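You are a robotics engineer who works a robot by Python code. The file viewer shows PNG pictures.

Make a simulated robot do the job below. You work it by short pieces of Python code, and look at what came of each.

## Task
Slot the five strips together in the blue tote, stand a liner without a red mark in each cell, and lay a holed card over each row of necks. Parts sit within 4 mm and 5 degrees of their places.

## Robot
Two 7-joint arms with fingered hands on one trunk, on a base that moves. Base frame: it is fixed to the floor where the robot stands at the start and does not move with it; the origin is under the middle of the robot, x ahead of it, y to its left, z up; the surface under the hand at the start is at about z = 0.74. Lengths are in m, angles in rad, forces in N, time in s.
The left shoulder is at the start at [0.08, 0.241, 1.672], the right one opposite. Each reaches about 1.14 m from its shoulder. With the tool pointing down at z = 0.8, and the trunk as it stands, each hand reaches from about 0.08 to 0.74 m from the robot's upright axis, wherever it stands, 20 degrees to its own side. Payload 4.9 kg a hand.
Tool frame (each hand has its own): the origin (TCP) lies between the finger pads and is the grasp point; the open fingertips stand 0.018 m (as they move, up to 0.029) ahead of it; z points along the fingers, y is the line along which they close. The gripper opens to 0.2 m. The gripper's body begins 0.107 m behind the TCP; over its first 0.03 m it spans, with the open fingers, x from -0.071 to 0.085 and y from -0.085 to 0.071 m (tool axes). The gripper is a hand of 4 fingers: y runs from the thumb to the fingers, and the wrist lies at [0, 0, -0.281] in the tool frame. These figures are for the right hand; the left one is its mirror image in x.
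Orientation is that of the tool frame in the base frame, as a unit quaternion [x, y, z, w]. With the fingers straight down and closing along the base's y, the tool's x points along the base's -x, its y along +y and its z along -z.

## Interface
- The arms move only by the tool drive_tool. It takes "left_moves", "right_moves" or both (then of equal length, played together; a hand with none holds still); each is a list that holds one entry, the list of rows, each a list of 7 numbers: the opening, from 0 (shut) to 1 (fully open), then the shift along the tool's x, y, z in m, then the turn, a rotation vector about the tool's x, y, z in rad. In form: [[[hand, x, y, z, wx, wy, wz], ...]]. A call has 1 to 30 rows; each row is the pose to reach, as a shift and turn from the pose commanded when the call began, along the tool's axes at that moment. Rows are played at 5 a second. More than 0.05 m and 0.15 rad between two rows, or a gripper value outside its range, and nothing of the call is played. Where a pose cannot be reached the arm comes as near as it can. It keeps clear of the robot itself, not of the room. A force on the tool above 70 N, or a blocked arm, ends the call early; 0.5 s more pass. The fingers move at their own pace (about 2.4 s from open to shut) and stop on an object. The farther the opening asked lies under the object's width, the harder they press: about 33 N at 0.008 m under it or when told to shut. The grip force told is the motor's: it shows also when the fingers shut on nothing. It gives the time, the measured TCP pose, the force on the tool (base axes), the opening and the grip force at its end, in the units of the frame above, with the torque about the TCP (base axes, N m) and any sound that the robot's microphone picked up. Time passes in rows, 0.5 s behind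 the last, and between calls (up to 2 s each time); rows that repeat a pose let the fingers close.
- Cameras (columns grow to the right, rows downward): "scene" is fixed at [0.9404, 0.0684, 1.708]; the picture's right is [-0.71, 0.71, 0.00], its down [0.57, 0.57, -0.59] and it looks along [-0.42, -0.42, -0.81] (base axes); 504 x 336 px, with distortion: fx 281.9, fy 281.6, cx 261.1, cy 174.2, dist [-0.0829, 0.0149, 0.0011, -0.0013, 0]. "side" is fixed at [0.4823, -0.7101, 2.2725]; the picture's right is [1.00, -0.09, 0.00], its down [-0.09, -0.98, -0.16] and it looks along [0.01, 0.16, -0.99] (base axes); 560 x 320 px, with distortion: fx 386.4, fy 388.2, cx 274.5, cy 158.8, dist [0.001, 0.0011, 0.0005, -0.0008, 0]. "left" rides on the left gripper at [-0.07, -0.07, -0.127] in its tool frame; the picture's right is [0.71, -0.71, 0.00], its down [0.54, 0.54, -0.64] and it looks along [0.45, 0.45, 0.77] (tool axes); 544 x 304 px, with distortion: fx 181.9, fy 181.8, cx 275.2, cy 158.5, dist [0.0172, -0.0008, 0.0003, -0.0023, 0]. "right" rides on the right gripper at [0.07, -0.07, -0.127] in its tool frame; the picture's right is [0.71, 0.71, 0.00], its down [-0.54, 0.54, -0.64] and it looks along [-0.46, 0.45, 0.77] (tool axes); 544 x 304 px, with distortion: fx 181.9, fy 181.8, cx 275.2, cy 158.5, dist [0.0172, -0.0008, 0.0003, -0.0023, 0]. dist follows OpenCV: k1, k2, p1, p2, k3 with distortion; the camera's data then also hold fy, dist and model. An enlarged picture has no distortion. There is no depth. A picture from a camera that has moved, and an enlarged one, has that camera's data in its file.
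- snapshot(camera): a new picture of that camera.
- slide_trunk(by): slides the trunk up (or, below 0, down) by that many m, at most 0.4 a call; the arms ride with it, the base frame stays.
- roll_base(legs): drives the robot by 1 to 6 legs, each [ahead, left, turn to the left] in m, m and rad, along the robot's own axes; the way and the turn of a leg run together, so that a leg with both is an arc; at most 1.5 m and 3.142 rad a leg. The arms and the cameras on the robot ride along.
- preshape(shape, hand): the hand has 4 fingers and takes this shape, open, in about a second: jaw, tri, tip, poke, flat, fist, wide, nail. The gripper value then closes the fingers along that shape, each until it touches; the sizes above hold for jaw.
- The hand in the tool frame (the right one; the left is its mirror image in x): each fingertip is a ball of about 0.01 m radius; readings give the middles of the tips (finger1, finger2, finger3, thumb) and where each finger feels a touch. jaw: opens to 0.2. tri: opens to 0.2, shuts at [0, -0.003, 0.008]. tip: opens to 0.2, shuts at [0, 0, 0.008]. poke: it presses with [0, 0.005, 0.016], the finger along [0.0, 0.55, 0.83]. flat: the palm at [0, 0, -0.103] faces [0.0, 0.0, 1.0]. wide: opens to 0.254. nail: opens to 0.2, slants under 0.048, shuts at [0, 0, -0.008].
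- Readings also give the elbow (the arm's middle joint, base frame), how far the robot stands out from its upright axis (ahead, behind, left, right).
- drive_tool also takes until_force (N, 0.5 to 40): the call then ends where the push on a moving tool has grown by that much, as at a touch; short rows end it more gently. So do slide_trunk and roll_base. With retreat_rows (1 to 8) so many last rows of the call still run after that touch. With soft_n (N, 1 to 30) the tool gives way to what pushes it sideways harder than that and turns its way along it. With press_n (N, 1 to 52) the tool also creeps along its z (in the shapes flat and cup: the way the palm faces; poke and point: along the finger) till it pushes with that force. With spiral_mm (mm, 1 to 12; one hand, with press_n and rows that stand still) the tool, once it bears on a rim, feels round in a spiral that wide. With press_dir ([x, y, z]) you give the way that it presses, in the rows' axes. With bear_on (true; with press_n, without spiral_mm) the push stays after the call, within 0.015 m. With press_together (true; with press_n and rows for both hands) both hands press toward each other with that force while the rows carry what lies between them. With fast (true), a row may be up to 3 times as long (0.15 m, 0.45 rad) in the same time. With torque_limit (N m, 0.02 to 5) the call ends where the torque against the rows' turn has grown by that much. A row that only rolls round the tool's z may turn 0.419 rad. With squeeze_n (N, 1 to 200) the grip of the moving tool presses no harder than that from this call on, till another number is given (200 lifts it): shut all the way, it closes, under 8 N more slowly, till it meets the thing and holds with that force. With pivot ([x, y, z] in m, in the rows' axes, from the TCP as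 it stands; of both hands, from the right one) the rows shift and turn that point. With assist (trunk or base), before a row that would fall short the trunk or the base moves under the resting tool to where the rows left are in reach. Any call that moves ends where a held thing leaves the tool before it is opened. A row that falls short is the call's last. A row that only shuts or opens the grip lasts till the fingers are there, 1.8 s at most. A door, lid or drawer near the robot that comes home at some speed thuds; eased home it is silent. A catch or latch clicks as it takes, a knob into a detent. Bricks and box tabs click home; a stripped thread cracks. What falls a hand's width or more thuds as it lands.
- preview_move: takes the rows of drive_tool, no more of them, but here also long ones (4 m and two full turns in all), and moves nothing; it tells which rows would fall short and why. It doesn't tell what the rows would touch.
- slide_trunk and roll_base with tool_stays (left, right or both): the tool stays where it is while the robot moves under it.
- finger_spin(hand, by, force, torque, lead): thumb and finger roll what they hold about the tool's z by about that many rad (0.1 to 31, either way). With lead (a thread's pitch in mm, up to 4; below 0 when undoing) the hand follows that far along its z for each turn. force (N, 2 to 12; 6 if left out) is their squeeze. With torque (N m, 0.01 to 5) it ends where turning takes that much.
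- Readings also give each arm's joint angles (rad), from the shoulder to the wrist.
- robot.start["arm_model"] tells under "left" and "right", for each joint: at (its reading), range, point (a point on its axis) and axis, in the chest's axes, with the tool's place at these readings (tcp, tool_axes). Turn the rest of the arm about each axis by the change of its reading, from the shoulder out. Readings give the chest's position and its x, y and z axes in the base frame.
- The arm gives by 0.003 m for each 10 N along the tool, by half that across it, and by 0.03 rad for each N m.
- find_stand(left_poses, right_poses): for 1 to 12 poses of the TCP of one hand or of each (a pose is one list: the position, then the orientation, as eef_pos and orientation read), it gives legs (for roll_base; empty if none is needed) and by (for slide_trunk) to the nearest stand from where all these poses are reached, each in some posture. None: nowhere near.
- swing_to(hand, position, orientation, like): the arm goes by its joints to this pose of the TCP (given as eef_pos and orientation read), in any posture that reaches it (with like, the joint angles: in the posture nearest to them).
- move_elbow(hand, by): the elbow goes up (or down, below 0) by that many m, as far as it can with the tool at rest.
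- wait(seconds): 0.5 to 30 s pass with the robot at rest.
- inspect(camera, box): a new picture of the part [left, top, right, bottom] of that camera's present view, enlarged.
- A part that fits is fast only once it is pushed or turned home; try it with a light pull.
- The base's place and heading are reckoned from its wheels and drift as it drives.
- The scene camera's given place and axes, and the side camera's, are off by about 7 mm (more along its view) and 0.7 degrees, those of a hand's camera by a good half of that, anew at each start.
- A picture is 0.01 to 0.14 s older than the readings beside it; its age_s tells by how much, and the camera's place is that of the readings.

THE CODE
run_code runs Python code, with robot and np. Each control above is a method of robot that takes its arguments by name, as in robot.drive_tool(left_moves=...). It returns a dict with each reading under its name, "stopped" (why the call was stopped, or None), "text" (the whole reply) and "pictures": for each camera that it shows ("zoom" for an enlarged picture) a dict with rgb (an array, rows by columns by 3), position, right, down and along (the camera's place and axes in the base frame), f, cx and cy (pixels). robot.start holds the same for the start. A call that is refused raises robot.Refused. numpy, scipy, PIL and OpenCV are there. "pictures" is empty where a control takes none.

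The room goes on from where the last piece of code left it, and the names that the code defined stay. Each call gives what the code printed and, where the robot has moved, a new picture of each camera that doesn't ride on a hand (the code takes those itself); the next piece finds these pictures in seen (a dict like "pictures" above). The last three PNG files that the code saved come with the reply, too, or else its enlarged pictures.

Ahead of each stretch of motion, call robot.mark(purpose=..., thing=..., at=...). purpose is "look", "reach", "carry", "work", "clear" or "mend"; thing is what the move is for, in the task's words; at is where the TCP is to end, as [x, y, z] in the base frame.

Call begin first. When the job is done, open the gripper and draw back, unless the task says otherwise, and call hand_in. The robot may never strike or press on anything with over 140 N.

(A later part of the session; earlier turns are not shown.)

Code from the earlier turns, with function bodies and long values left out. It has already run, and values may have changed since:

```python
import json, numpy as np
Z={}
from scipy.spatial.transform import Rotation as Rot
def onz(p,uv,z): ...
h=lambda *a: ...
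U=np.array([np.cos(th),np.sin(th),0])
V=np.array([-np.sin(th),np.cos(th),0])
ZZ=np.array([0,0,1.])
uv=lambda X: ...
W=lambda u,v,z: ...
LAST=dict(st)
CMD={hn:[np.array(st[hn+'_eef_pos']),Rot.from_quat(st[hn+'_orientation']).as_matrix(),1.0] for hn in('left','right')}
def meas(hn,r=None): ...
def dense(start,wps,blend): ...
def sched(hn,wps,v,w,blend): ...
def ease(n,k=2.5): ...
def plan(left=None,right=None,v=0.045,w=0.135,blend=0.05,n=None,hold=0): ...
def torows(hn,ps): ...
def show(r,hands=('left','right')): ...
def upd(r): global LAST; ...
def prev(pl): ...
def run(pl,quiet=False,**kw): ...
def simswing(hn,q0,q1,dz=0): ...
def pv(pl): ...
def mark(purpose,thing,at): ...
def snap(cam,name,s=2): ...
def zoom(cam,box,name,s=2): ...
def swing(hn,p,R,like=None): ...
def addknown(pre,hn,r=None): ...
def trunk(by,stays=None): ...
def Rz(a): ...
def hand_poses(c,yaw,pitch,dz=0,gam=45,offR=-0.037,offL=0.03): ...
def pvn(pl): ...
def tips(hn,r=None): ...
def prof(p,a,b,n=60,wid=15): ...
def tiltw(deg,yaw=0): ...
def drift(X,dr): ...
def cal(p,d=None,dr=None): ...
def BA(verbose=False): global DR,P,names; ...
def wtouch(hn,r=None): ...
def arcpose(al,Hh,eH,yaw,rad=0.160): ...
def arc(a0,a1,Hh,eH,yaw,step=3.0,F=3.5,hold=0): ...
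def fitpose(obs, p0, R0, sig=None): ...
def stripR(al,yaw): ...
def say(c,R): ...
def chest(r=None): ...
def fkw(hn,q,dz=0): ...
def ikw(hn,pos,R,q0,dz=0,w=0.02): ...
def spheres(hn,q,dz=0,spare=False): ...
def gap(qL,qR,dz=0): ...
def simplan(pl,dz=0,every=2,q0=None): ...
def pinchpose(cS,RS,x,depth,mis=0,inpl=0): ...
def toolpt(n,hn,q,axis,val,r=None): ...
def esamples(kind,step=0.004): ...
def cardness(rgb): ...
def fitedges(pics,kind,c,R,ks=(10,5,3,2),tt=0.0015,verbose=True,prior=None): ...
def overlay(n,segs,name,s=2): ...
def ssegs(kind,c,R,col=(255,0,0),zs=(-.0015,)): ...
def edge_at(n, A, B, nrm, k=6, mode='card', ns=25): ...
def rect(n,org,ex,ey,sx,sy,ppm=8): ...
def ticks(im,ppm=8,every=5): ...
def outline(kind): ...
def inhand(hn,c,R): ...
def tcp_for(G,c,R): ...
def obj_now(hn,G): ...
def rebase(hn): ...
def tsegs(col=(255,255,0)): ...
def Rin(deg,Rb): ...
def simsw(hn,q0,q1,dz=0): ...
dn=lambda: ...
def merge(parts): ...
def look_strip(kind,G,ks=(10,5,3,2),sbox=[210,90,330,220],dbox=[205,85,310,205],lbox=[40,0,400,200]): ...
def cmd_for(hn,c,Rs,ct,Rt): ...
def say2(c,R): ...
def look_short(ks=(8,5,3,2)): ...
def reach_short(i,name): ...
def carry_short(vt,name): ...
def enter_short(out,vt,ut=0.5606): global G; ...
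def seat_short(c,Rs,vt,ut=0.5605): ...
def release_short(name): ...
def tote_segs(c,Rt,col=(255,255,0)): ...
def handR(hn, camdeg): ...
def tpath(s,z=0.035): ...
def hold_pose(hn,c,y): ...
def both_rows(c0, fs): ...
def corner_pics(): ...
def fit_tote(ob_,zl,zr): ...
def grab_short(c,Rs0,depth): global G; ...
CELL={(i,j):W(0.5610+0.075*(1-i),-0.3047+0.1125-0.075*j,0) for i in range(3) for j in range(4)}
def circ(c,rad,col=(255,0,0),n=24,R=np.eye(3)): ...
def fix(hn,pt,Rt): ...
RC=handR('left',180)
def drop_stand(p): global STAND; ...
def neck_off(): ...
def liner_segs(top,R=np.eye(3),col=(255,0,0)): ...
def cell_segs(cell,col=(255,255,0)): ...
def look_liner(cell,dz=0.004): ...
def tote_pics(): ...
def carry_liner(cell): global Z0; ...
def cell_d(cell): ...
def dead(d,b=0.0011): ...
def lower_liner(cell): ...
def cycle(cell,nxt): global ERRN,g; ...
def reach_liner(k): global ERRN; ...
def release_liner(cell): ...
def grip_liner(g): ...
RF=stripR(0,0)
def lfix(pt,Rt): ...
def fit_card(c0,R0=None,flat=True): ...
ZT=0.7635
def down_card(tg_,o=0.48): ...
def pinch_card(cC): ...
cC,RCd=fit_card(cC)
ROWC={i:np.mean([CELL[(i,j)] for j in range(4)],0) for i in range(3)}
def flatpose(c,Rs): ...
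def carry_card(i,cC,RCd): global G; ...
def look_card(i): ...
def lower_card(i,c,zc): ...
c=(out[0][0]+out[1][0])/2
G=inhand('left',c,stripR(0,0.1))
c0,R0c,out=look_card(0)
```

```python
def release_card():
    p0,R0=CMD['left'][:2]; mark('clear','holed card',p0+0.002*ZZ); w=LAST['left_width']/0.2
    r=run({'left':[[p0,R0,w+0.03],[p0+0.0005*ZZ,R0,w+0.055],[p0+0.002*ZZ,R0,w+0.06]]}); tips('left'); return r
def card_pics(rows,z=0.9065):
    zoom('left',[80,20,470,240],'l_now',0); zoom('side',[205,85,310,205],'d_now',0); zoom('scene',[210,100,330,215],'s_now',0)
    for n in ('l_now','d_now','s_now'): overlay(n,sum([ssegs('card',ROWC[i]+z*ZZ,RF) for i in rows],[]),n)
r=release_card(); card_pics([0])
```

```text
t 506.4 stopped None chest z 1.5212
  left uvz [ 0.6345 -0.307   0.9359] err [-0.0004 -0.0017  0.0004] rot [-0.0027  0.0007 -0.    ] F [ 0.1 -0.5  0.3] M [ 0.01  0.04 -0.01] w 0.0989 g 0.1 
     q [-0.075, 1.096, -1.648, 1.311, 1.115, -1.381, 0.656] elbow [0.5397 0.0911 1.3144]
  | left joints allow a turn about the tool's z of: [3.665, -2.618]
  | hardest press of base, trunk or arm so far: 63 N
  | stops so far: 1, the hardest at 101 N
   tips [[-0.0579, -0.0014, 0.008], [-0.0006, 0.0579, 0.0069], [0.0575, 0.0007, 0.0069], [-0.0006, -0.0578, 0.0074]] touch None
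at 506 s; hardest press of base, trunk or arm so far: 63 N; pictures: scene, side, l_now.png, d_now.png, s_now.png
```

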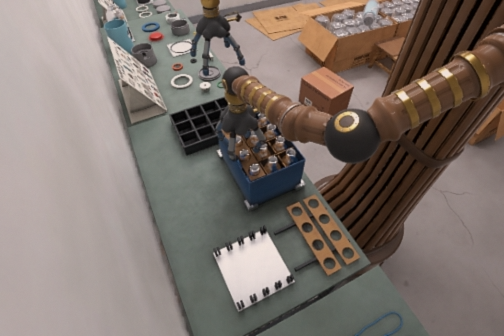

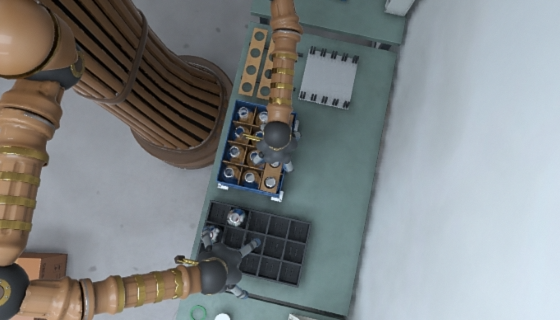

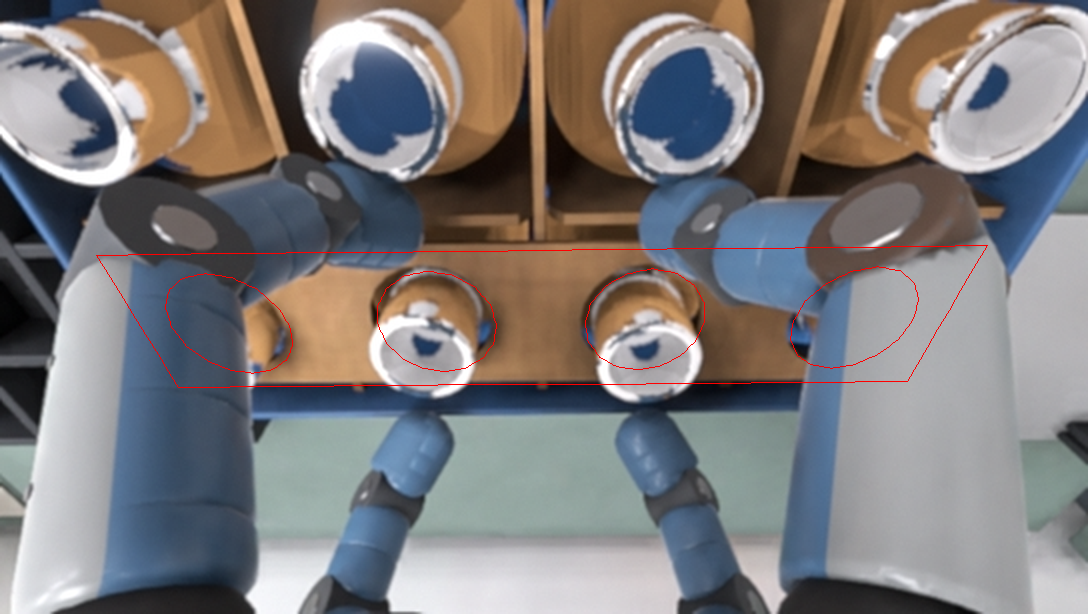

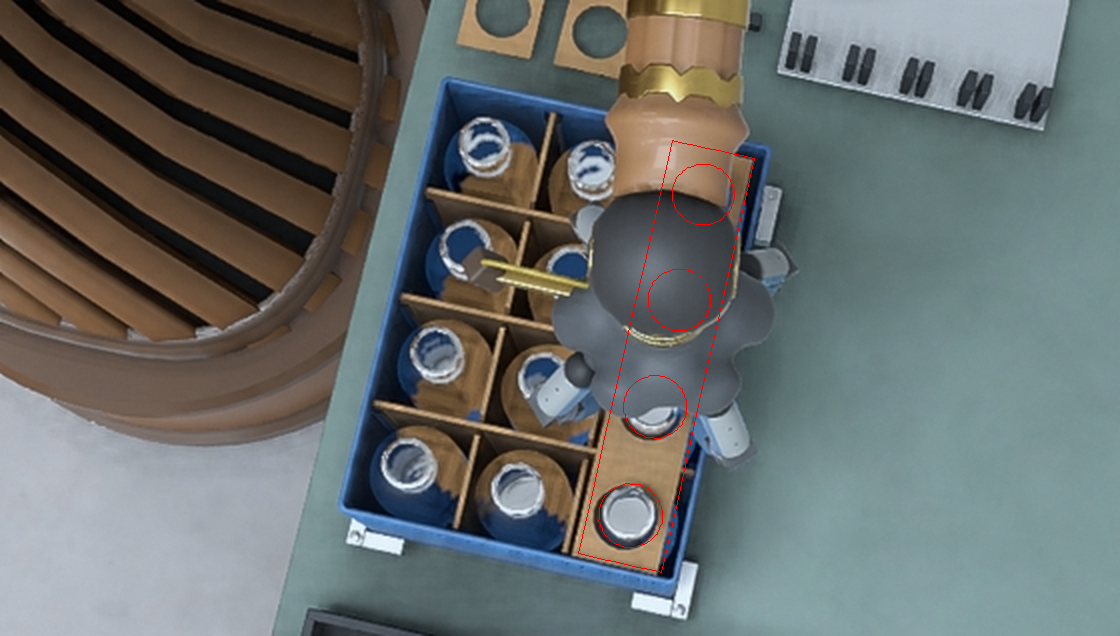

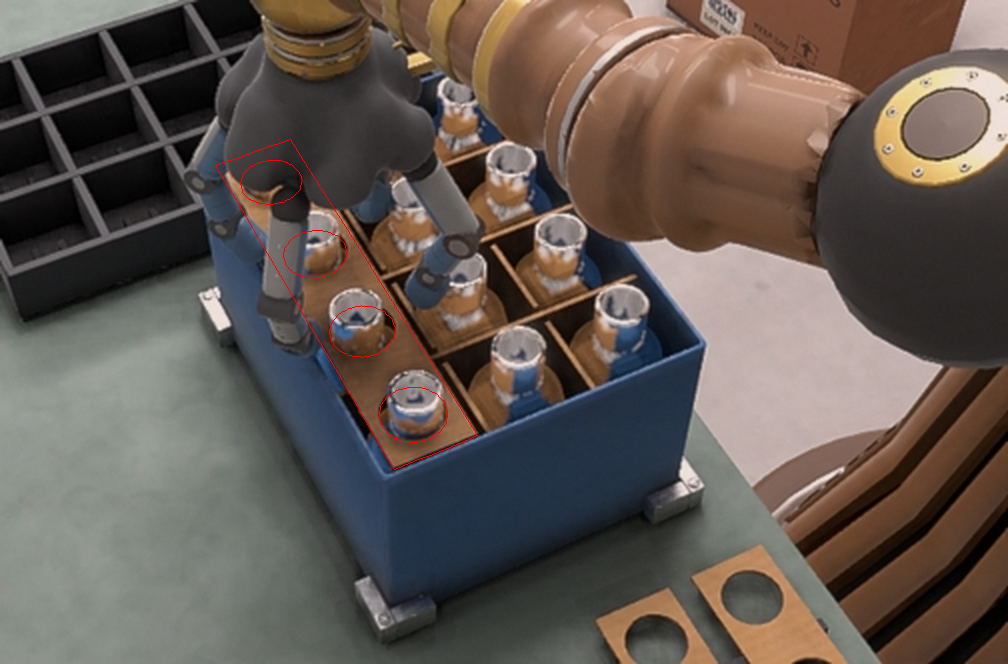

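```python
def reach_card(u,v=0.0657):
    p0,R0=CMD['left'][:2]; gC=W(u,v,ZT); mark('reach','holed card',gC)
    a=lfix(gC+0.024*ZZ,RC)
    pl=plan(left=[(np.r_[p0[:2],0.985],R0,0.48),(np.r_[(a[0]-0.04*V)[:2],0.975],a[1],0.48),(a[0]+0.06*ZZ,a[1],0.48),(*a,0.48)],v=0.04,blend=0.03); pv=pvn(pl); print(len(pl['left']),pv)
    if 'every row is in reach' not in pv: return
    r=run(pl); return r
r=reach_card(0.5325)
cC,RCd=fit_card(W(0.5315,0.066,0.758)); overlay('l_now',ssegs('card',cC,RCd),'l_now')
zoom('side',[205,85,310,205],'d_now',0); zoom('scene',[210,100,330,215],'s_now',0)
for n in ('d_now','s_now'): overlay(n,ssegs('card',ROWC[0]+0.9065*ZZ,RF)+sum([circ(CELL[c]+0.9295*ZZ,0.017,(0,255,0)) for c in CELL],[]),n)
```

```text
17 every row is in reach
t 510.3 stopped None chest z 1.5206
  left uvz [0.5319 0.0664 0.7874] err [-0.001  -0.001   0.0003] rot [-0.0021  0.0034 -0.0057] F [-0.1  0.2  0.8] M [-0.01  0.01 -0.01] w 0.0961 g 0.0 
     q [0.852, 1.012, -2.262, 1.801, 0.798, -1.154, 0.534] elbow [0.4121 0.4158 1.2625]
  | left joints allow a turn about the tool's z of: [3.84, -3.316]
  | hardest press of base, trunk or arm so far: 63 N
  | stops so far: 1, the hardest at 101 N
edge pts {'l_now': 102} median px 0.21
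centre [0.5269 0.0672 0.758 ] yaw -0.73 in-plane 0.01 raised 0.05
at 510 s; hardest press of base, trunk or arm so far: 63 N; pictures: scene, side, l_now.png, d_now.png, s_now.png
```

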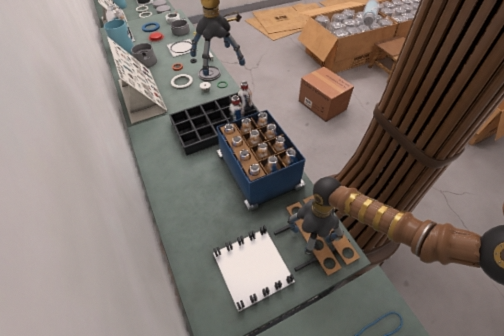

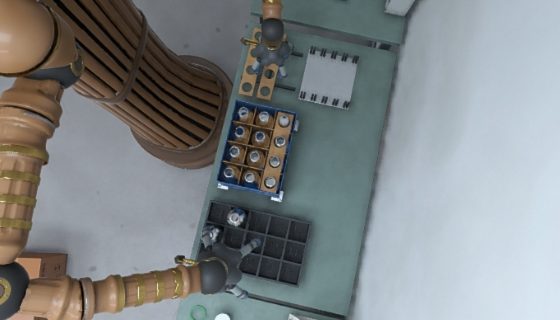

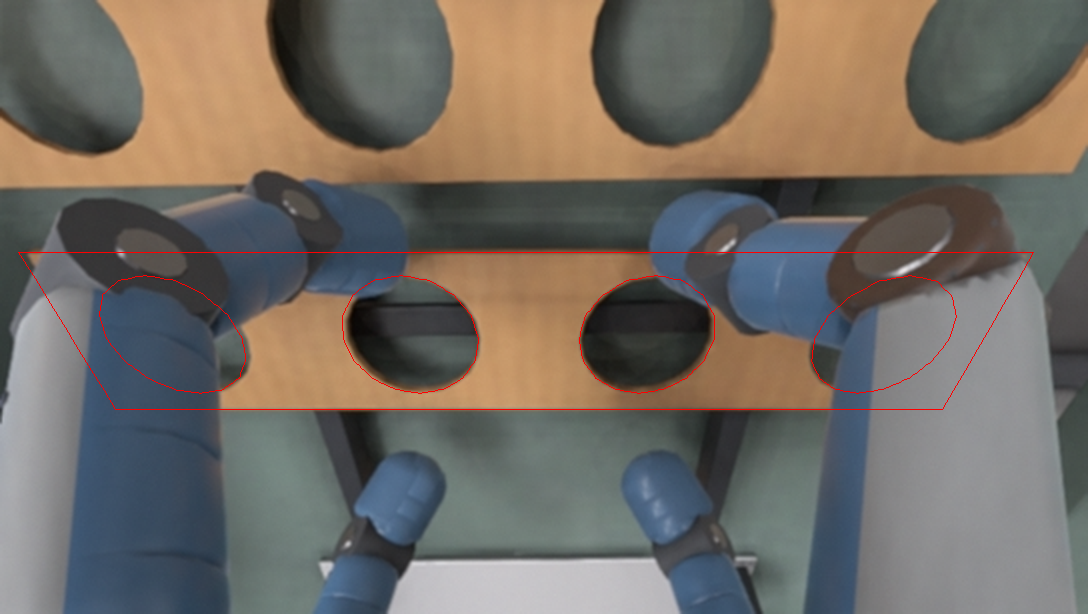

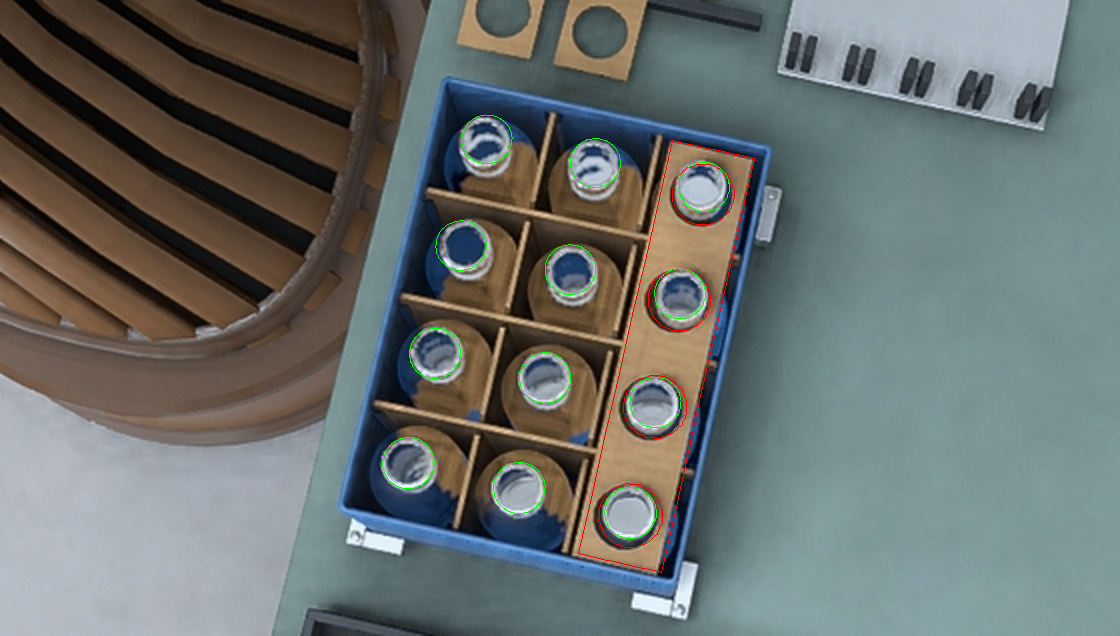

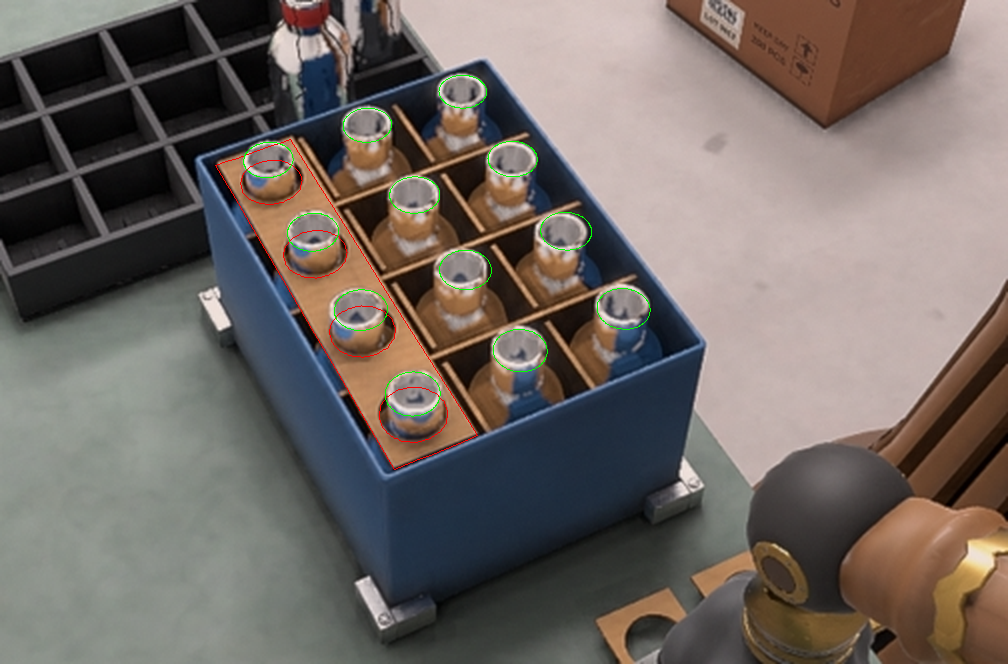

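```python
q=cal(Z['l_now']); e3=[uv(onz(q,h(x,y),0.7585)) for x,y in ((350,183),(740,177))]; e2=[uv(onz(q,h(x,y),0.7585)) for x,y in ((430,254),(640,254))]
print(e3,e2)
gm=(np.mean([x[0] for x in e3])+np.mean([x[0] for x in e2]))/2; print('gap middle',gm)
r=down_card(W(gm+0.0412,0.0665,ZT),0.475)
cC,RCd=fit_card(cC); overlay('l_now',ssegs('card',cC,RCd),'l_now')
```

```text
[array([0.4791, 0.0209, 0.7585]), array([0.4788, 0.1243, 0.7585])] [array([0.4989, 0.0394, 0.7585]), array([0.4996, 0.1   , 0.7585])]
gap middle 0.48910372672246094
down off [ 1.1 -1.4  0.1] rot [0.   0.   0.14] touch None F [ 0.2 -0.   0.9] None
edge pts {'l_now': 114} median px 0.42
centre [0.5317 0.0657 0.7571] yaw 0.19 in-plane 0.05 raised 0.83
at 512 s; hardest press of base, trunk or arm so far: 63 N; pictures: scene, side, l_now.png
```

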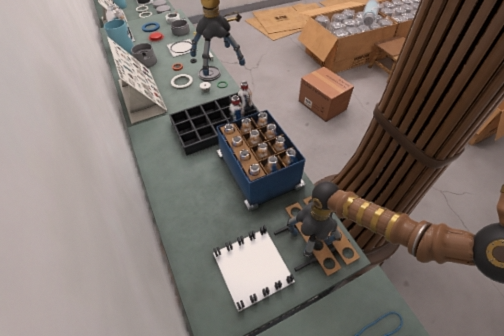

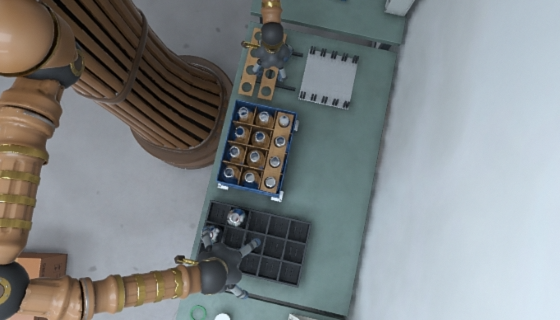

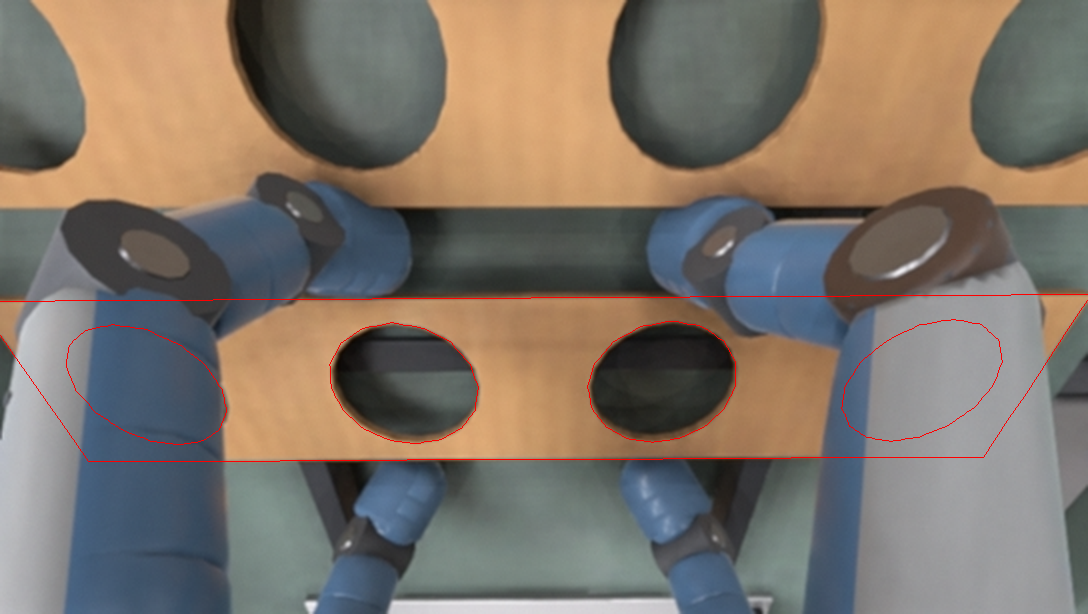

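```python
r=pinch_card(cC)
cC,RCd=fit_card(cC)
t=r.get('left_touch') or []
if sum(x is not None for x in t)==4 and all(abs(x[2]-y[2])<0.003 for x,y in zip(t,r['left_fingertips'])):
    r=carry_card(1,cC,RCd); c0,R0c,out=look_card(1)
```

```text
w 0.0862 7.8 F [ 0.4 -0.5 -0.1] TCP [0.5313 0.0651 0.7638]
   tips [[-0.0499, -0.0011, 0.0071], [0.0017, 0.0518, 0.0066], [0.0522, 0.0012, 0.0069], [0.0, -0.0506, 0.0078]] touch [[-0.0453, 0.0035, 0.0058], [-0.0047, 0.0467, 0.0072], [0.0455, -0.0039, 0.007], [0.005, -0.0443, 0.0062]]
   f 0 touch world [0.5018 0.0305 0.758 ] rel [0.0065 0.     0.0013]
   f 1 touch world [0.5611 0.0288 0.7567] rel [-0.0081 -0.0009 -0.0006]
   f 2 touch world [0.5606 0.1001 0.7568] rel [-0.0083 -0.0012 -0.0001]
   f 3 touch world [0.5034 0.0999 0.7575] rel [ 0.008  -0.0009  0.0016]
edge pts {'l_now': 106} median px 0.49
centre [0.5339 0.0646 0.7584] yaw -0.2 in-plane 0.06 raised -0.13
20 every row is in reach
t 517.8 stopped None chest z 1.5212
  left uvz [ 0.5592 -0.3025  0.95  ] err [ 0.0001 -0.0005  0.0012] rot [-0.0021  0.0034 -0.0067] F [-0.5 -1.4 -0.1] M [-0.    0.01 -0.03] w 0.0862 g 8.9 
     q [-0.026, 1.054, -1.667, 1.529, 1.052, -1.463, 0.824] elbow [0.5314 0.109  1.2976]
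  | left_touch: [[-0.0451, 0.0041, 0.005], [-0.0051, 0.046, 0.0073], [0.0467, -0.0048, 0.0056], [0.005, -0.045, 0.006]]
  | left joints allow a turn about the tool's z of: [3.84, -2.618]
  | hardest press of base, trunk or arm so far: 63 N
  | stops so far: 1, the hardest at 101 N
   tips [[-0.0495, 0.0005, 0.007], [0.0013, 0.0515, 0.0074], [0.0517, 0.0002, 0.008], [0.0, -0.0506, 0.0078]] touch [[-0.0451, 0.0041, 0.005], [-0.0051, 0.046, 0.0073], [0.0467, -0.0048, 0.0056], [0.005, -0.045, 0.006]]
kin centre [ 0.5619 -0.3029  0.9446] yaw -0.2 in-plane 0.1 raised -0.06
edge pts {'l_now': 54} median px 0.37
['l_now'] centre [ 0.5598 -0.3028  0.9454] yaw -0.07 in-plane -0.19 raised -0.67
edge pts {'l_now': 51, 'd_now': 31, 's_now': 80} median px 0.58
['l_now', 'd_now', 's_now'] centre [ 0.5606 -0.3026  0.9453] yaw 0.47 in-plane -0.17 raised -1.37
at 518 s; hardest press of base, trunk or arm so far: 63 N; pictures: scene, side, l_now.png, d_now.png, s_now.png
```

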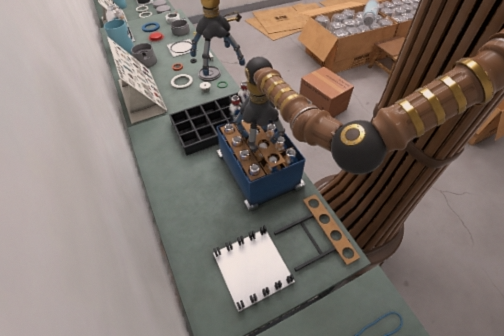

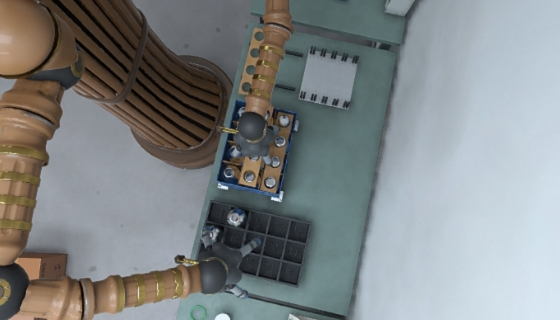

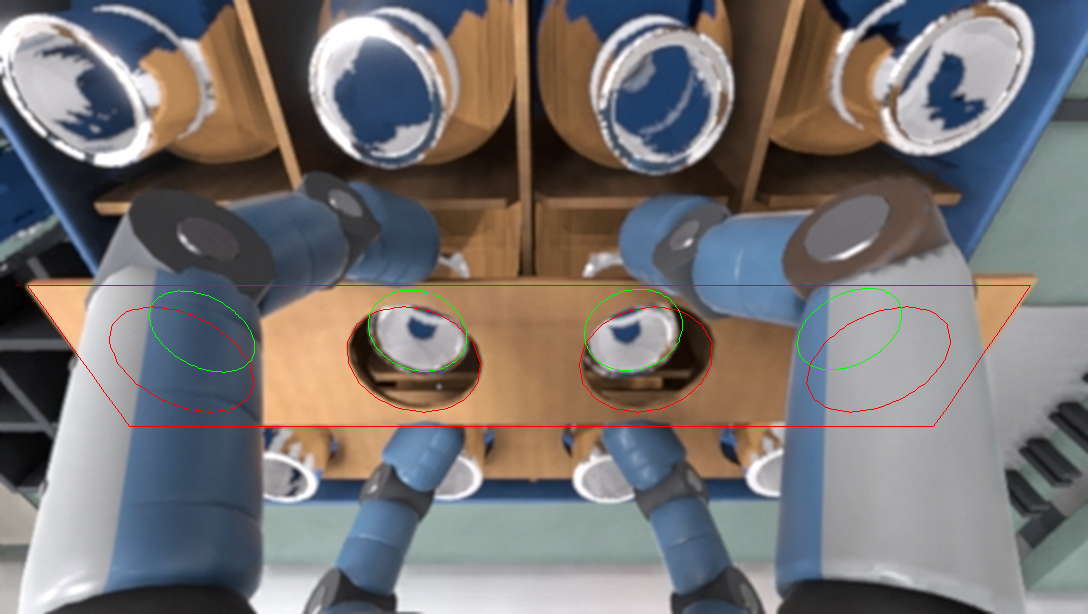

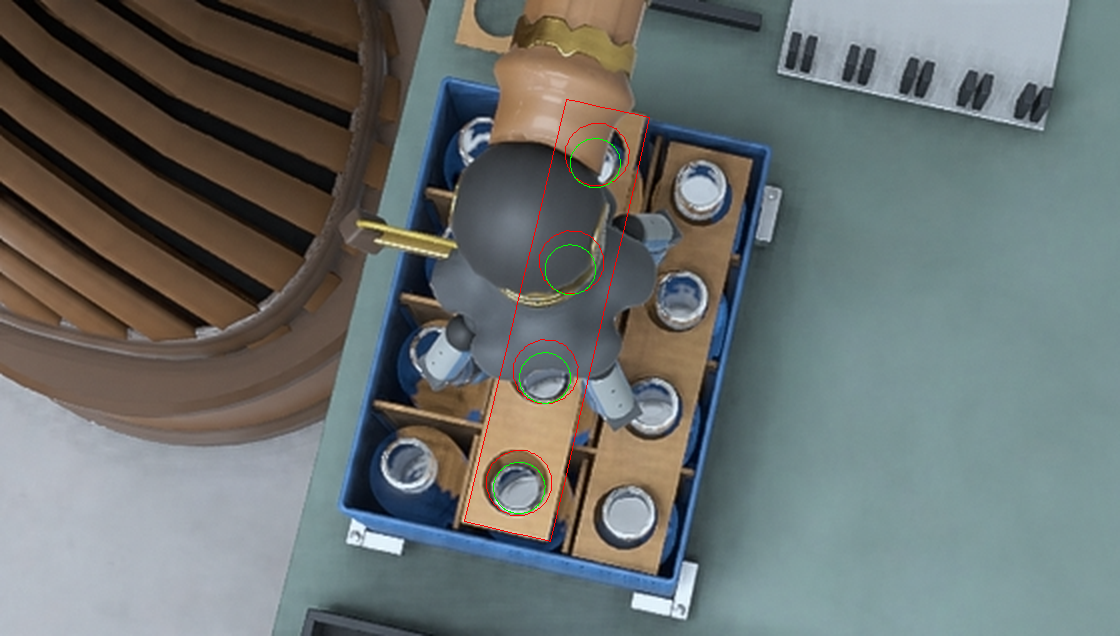

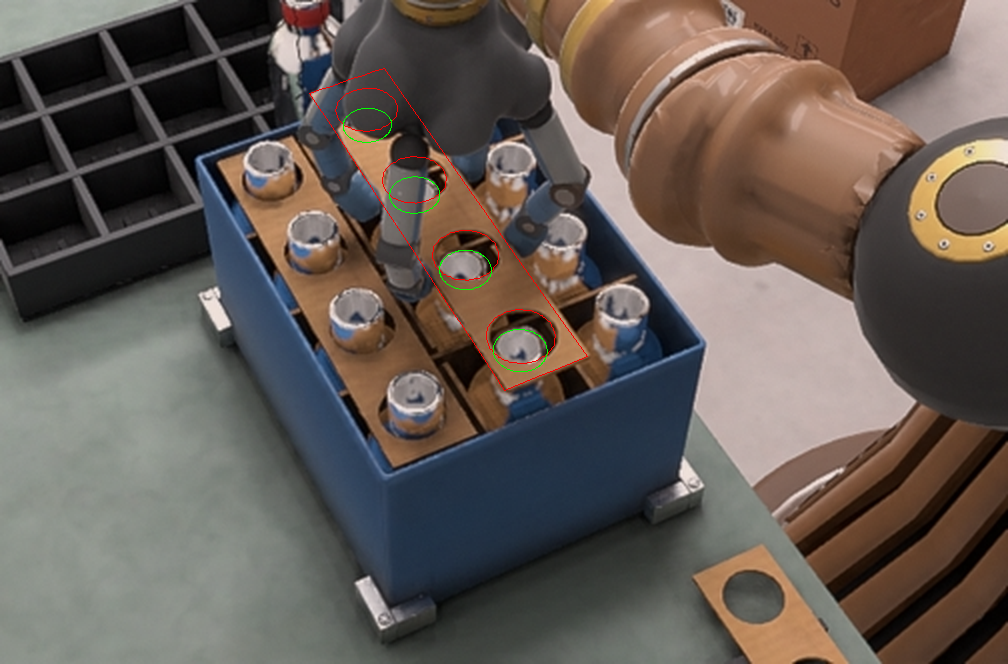

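```python
c=W(0.5606,-0.3027,0.9448); G=inhand('left',c,stripR(0,0.0))
r=lower_card(1,c,0.9250); c0,R0c,out=look_card(1)
```

```text
t 519.8 stopped None chest z 1.5217
  left uvz [ 0.5576 -0.3056  0.9311] err [-0.0016 -0.0026  0.0021] rot [-0.0038  0.0024 -0.0067] F [0.  0.  0.7] M [-0.02  0.    0.01] w 0.0862 g 8.0 
     q [-0.038, 1.04, -1.684, 1.494, 1.04, -1.431, 0.815] elbow [0.5283 0.1043 1.2921]
  | left_touch: [[-0.0452, 0.005, 0.0059], [-0.006, 0.0461, 0.0069], [0.0473, -0.0052, 0.0053], [0.0051, -0.045, 0.006]]
  | left joints allow a turn about the tool's z of: [3.84, -2.618]
  | hardest press of base, trunk or arm so far: 63 N
  | stops so far: 1, the hardest at 101 N
   tips [[-0.0495, 0.0005, 0.007], [-0.0004, 0.0518, 0.0072], [0.0517, 0.0002, 0.008], [0.0, -0.0506, 0.0078]] touch [[-0.0452, 0.005, 0.0059], [-0.006, 0.0461, 0.0069], [0.0473, -0.0052, 0.0053], [0.0051, -0.045, 0.006]]
kin centre [ 0.559  -0.3058  0.9259] yaw -0.0 in-plane -0.1 raised 0.06
edge pts {'l_now': 39} median px 0.24
['l_now'] centre [ 0.5592 -0.3068  0.9259] yaw -0.02 in-plane 0.17 raised 0.01
edge pts {'l_now': 43, 'd_now': 36, 's_now': 77} median px 0.63
['l_now', 'd_now', 's_now'] centre [ 0.5607 -0.3052  0.9256] yaw 0.5 in-plane -0.33 raised -1.08
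at 520 s; hardest press of base, trunk or arm so far: 63 N; pictures: scene, side, l_now.png, d_now.png, s_now.png
```

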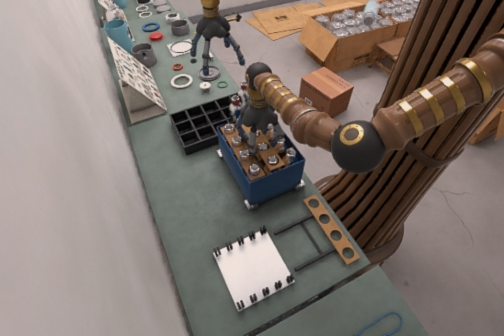

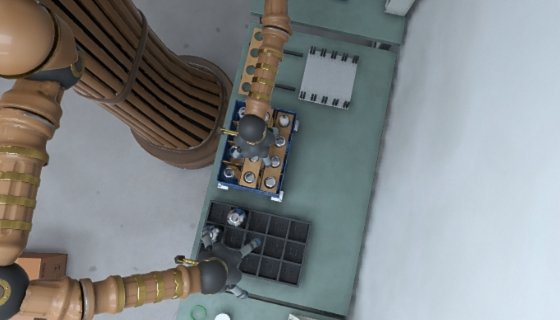

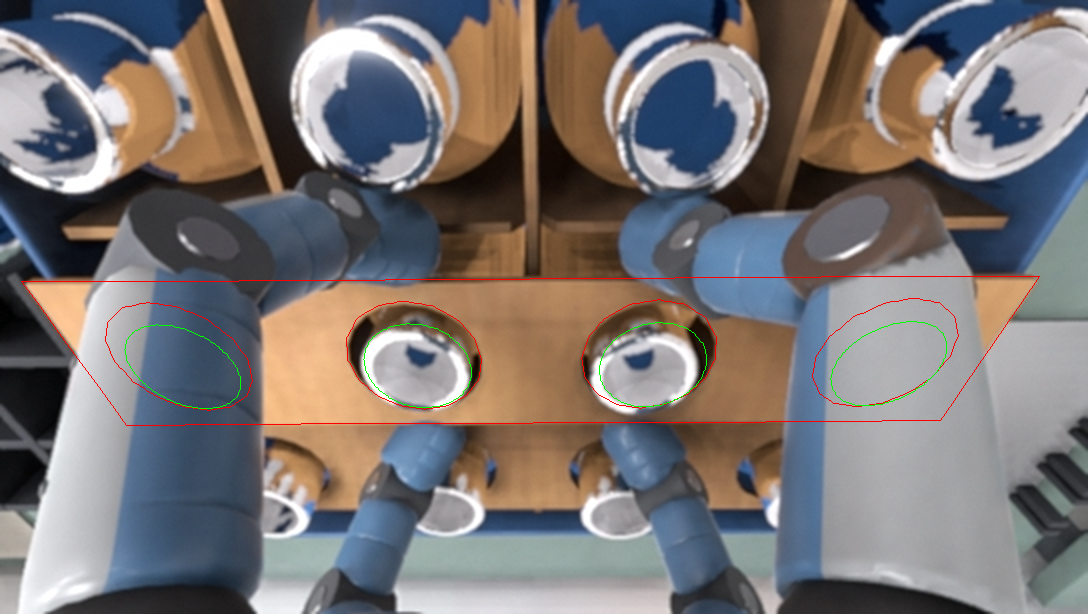

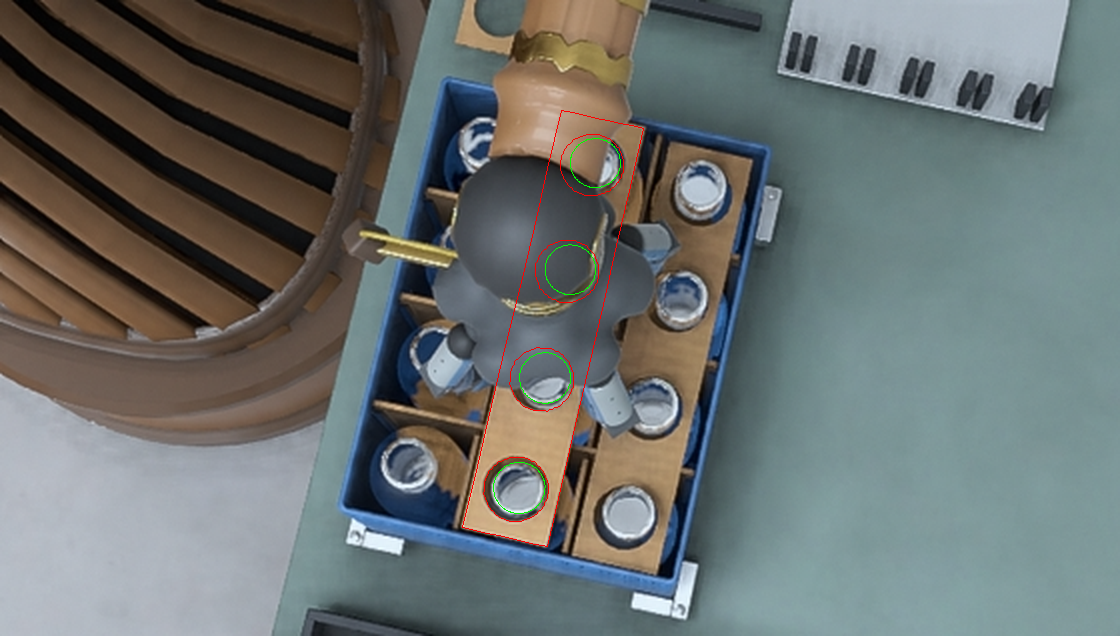

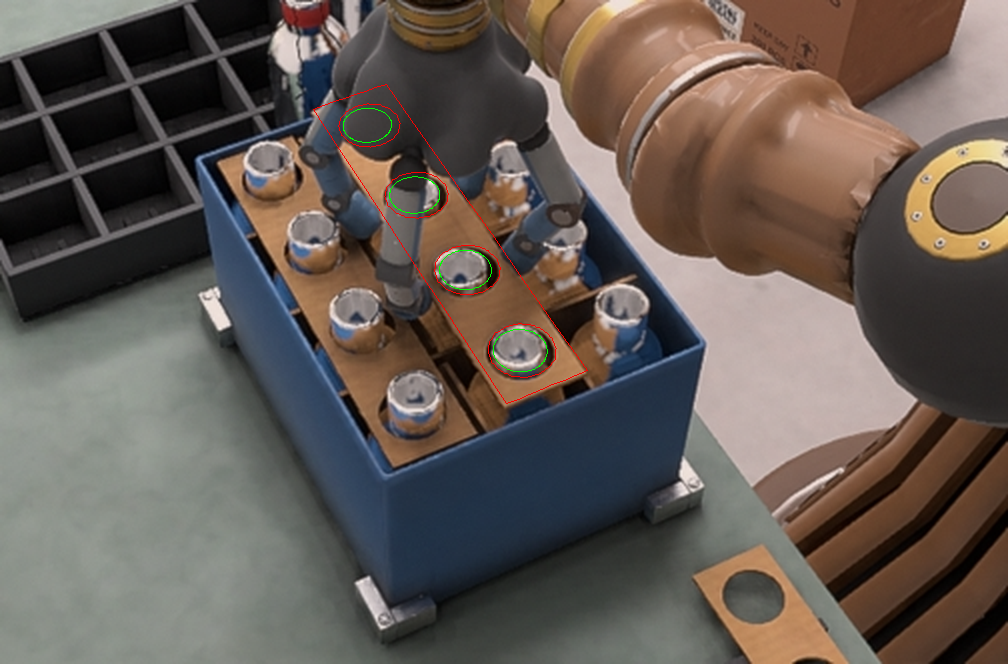

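```python
def release_card(d=0*U):
    p0,R0=CMD['left'][:2]; p0=p0+d; mark('clear','holed card',p0+0.002*ZZ); w=LAST['left_width']/0.2
    pre=[[p0,R0,0.0]] if np.linalg.norm(d)>0 else []
    r=run({'left':pre+[[p0,R0,w+0.025],[p0+0.0005*ZZ,R0,w+0.045],[p0+0.003*ZZ,R0,w+0.05]]}); tips('left'); return r
r=release_card(0.001*U); card_pics([0,1])
```

```text
t 521.7 stopped None chest z 1.5217
  left uvz [ 0.559  -0.3042  0.9334] err [-0.0011 -0.0012  0.0014] rot [-0.0038  0.0024 -0.0067] F [-0.2 -0.5 -0.5] M [0.03 0.04 0.  ] w 0.0959 g 0.1 
     q [-0.035, 1.042, -1.681, 1.499, 1.04, -1.435, 0.815] elbow [0.5303 0.1084 1.2914]
  | left joints allow a turn about the tool's z of: [3.84, -2.618]
  | hardest press of base, trunk or arm so far: 63 N
  | stops so far: 1, the hardest at 101 N
   tips [[-0.0581, 0.0, 0.008], [-0.0001, 0.0579, 0.0077], [0.0577, -0.0003, 0.0082], [0.0004, -0.0571, 0.0082]] touch None
at 522 s; hardest press of base, trunk or arm so far: 63 N; pictures: scene, side, l_now.png, d_now.png, s_now.png
```

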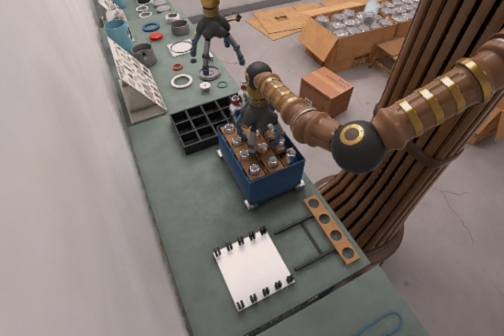

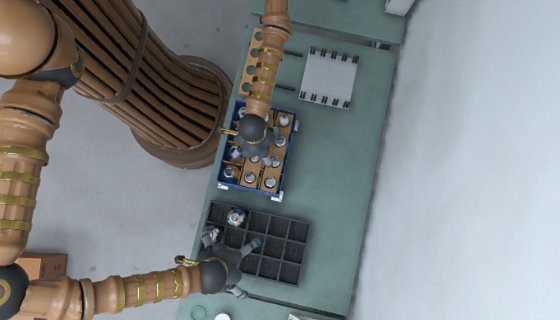

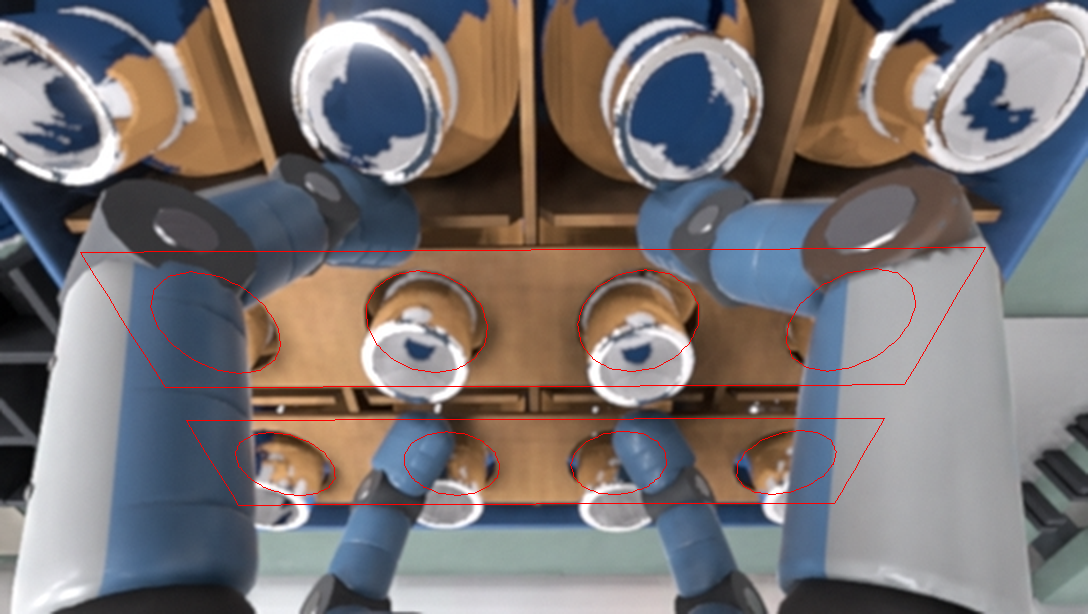

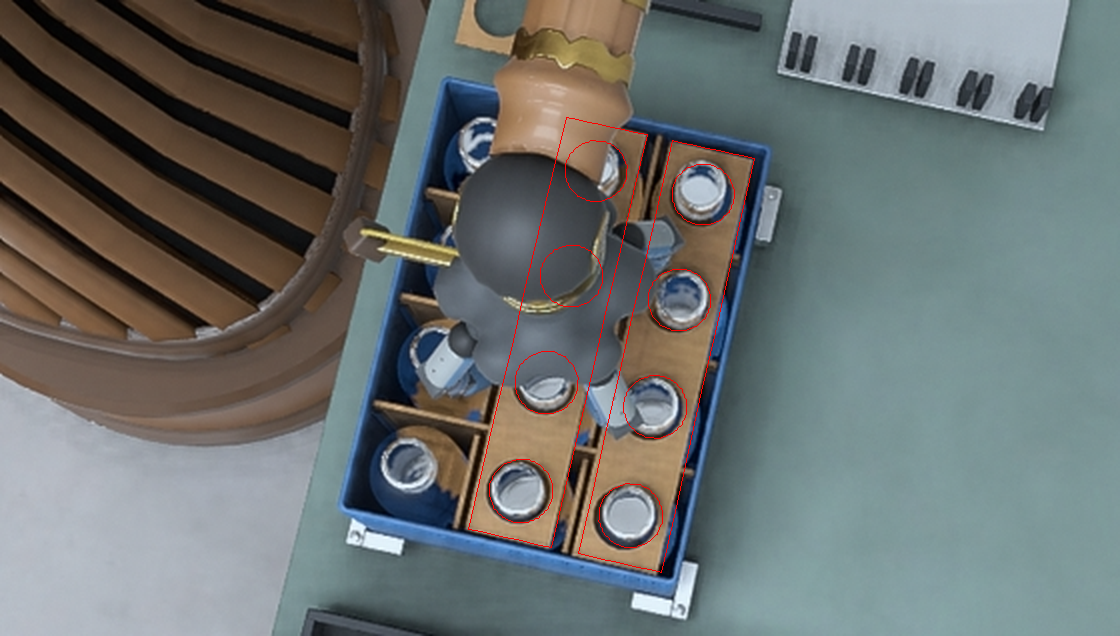

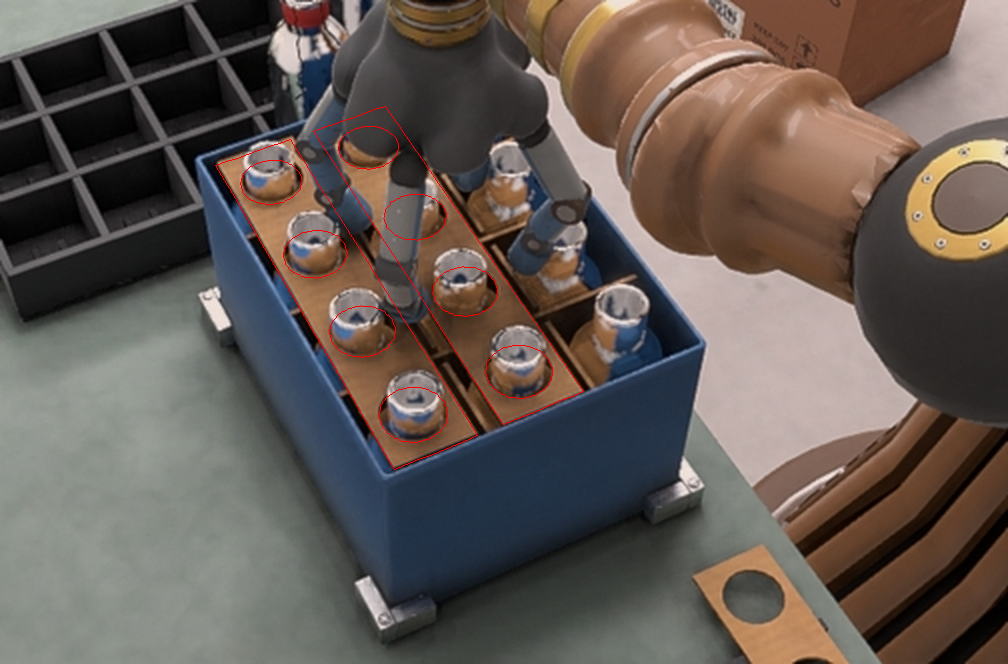

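```python
zoom('side',[225,20,320,110],'d_now',0); zoom('scene',[255,180,370,295],'s_now',0)
c3,R3=fitedges(['d_now','s_now'],'card',W(0.450,0.066,0.7565),RF,ks=(8,5,3,2),prior=lambda c,R:np.array([(c[2]-0.7565)*2000,R[2,0]*300,R[2,1]*300])); say(c3,R3)
u3,v3=uv(c3)[:2]
p0,R0=CMD['left'][:2]; gC=W(u3,v3,ZT); mark('reach','holed card',gC)
a=lfix(gC+0.024*ZZ,RC)
pl=plan(left=[(np.r_[p0[:2],0.985],R0,0.48),(np.r_[(a[0]-0.04*V)[:2],0.975],a[1],0.52),(a[0]+0.06*ZZ,a[1],0.52),(*a,0.52)],v=0.04,blend=0.03); pv=pvn(pl); print(len(pl['left']),pv); simplan(pl,every=4)
if 'every row is in reach' in pv:
    r=run(pl); cC,RCd=fit_card(c3); 
    r=down_card(W((uv(cC)[0]+u3)/2+0.0005,v3,ZT),0.52)
    cC,RCd=fit_card(cC); overlay('l_now',ssegs('card',cC,RCd),'l_now')
```

```text
edge pts {'d_now': 135, 's_now': 234} median px 0.18
centre [0.4508 0.0654 0.7548] yaw -0.33 in-plane 0.0 raised -5.54
17 every row is in reach
0  l q=[-0.04  1.05 -1.67  1.5   1.05 -1.45  0.82] e=0.000 el=[0.53 0.1  1.3 ] gap 0.226
4  l q=[ 0.25  1.08 -1.79  1.87  1.03 -1.53  0.91] e=0.000 el=[0.54 0.22 1.3 ] gap 0.334
8  l q=[ 0.61  1.15 -2.03  2.19  0.96 -1.48  0.93] e=0.000 el=[0.5  0.36 1.32] gap 0.352
12  l q=[ 0.83  1.18 -2.31  2.18  0.79 -1.28  0.84] e=0.000 el=[0.44 0.44 1.32] gap 0.352
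16  l q=[ 0.83  1.07 -2.43  1.94  0.69 -1.12  0.78] e=0.000 el=[0.42 0.42 1.28] gap 0.352
t 525.6 stopped None chest z 1.5209
  left uvz [0.4521 0.066  0.7876] err [ 0.0002 -0.0006  0.0015] rot [-0.0055  0.0013 -0.0042] F [0.2 0.4 0.1] M [ 0.01  0.04 -0.01] w 0.1026 g 0.1 
     q [0.89, 1.03, -2.412, 1.946, 0.672, -1.15, 0.723] elbow [0.4019 0.4273 1.2668]
  | left joints allow a turn about the tool's z of: [4.014, -2.967]
  | hardest press of base, trunk or arm so far: 63 N
  | stops so far: 1, the hardest at 101 N
edge pts {'l_now': 112} median px 0.31
centre [0.4482 0.0664 0.7579] yaw -0.05 in-plane -0.01 raised 0.03
down off [ 0.7 -0.6 -0.8] rot [0.1  0.06 0.14] touch None F [-0.4  0.1 -0.2] None
edge pts {'l_now': 116} median px 0.48
centre [0.451  0.0649 0.7559] yaw -0.2 in-plane -0.02 raised 1.67
at 527 s; hardest press of base, trunk or arm so far: 63 N; pictures: scene, side, l_now.png
```

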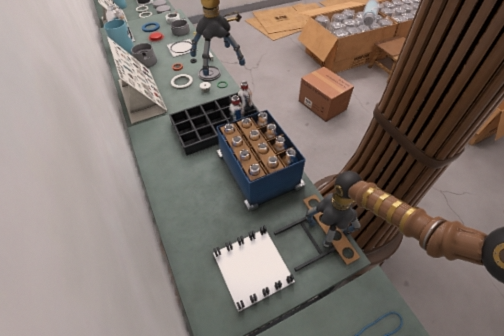

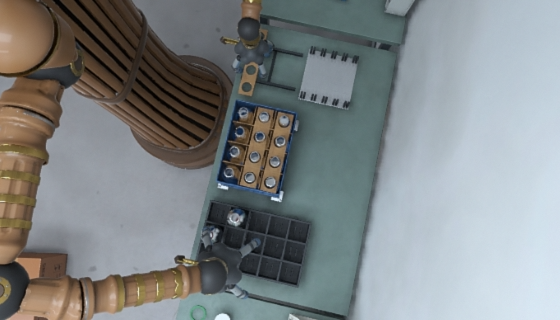

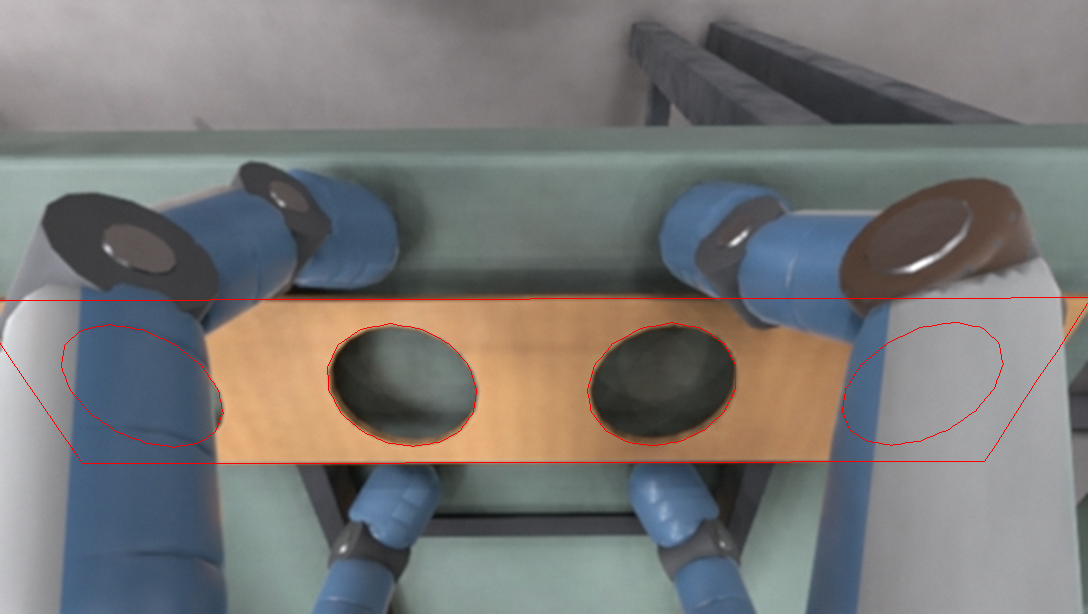

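```python
r=pinch_card(cC)
cC,RCd=fit_card(cC)
t=r.get('left_touch') or []
if sum(x is not None for x in t)==4 and all(abs(x[2]-y[2])<0.0035 for x,y in zip(t,r['left_fingertips'])):
    r=carry_card(2,cC,RCd); c0,R0c,out=look_card(2)
```

```text
w 0.0661 4.2 F [-0.8  0.4  0.6] TCP [0.4507 0.065  0.7628]
   tips [[-0.0483, 0.0, 0.0076], [-0.0004, 0.0485, 0.0077], [0.0409, -0.0004, 0.0087], [0.0006, -0.0414, 0.0075]] touch [None, None, [0.0545, -0.0063, -0.0136], [0.0058, -0.0357, 0.0042]]
   f 2 touch world [0.4847 0.1081 0.7764] rel [0.0054 0.0138 0.0223]
   f 3 touch world [0.4295 0.0943 0.7587] rel [ 0.0077 -0.0003  0.0033]
edge pts {'l_now': 22} median px 0.29
centre [0.4551 0.064  0.762 ] yaw 4.08 in-plane 0.01 raised 0.0
at 530 s; hardest press of base, trunk or arm so far: 63 N; pictures: scene, side, 792_zoom.png
```

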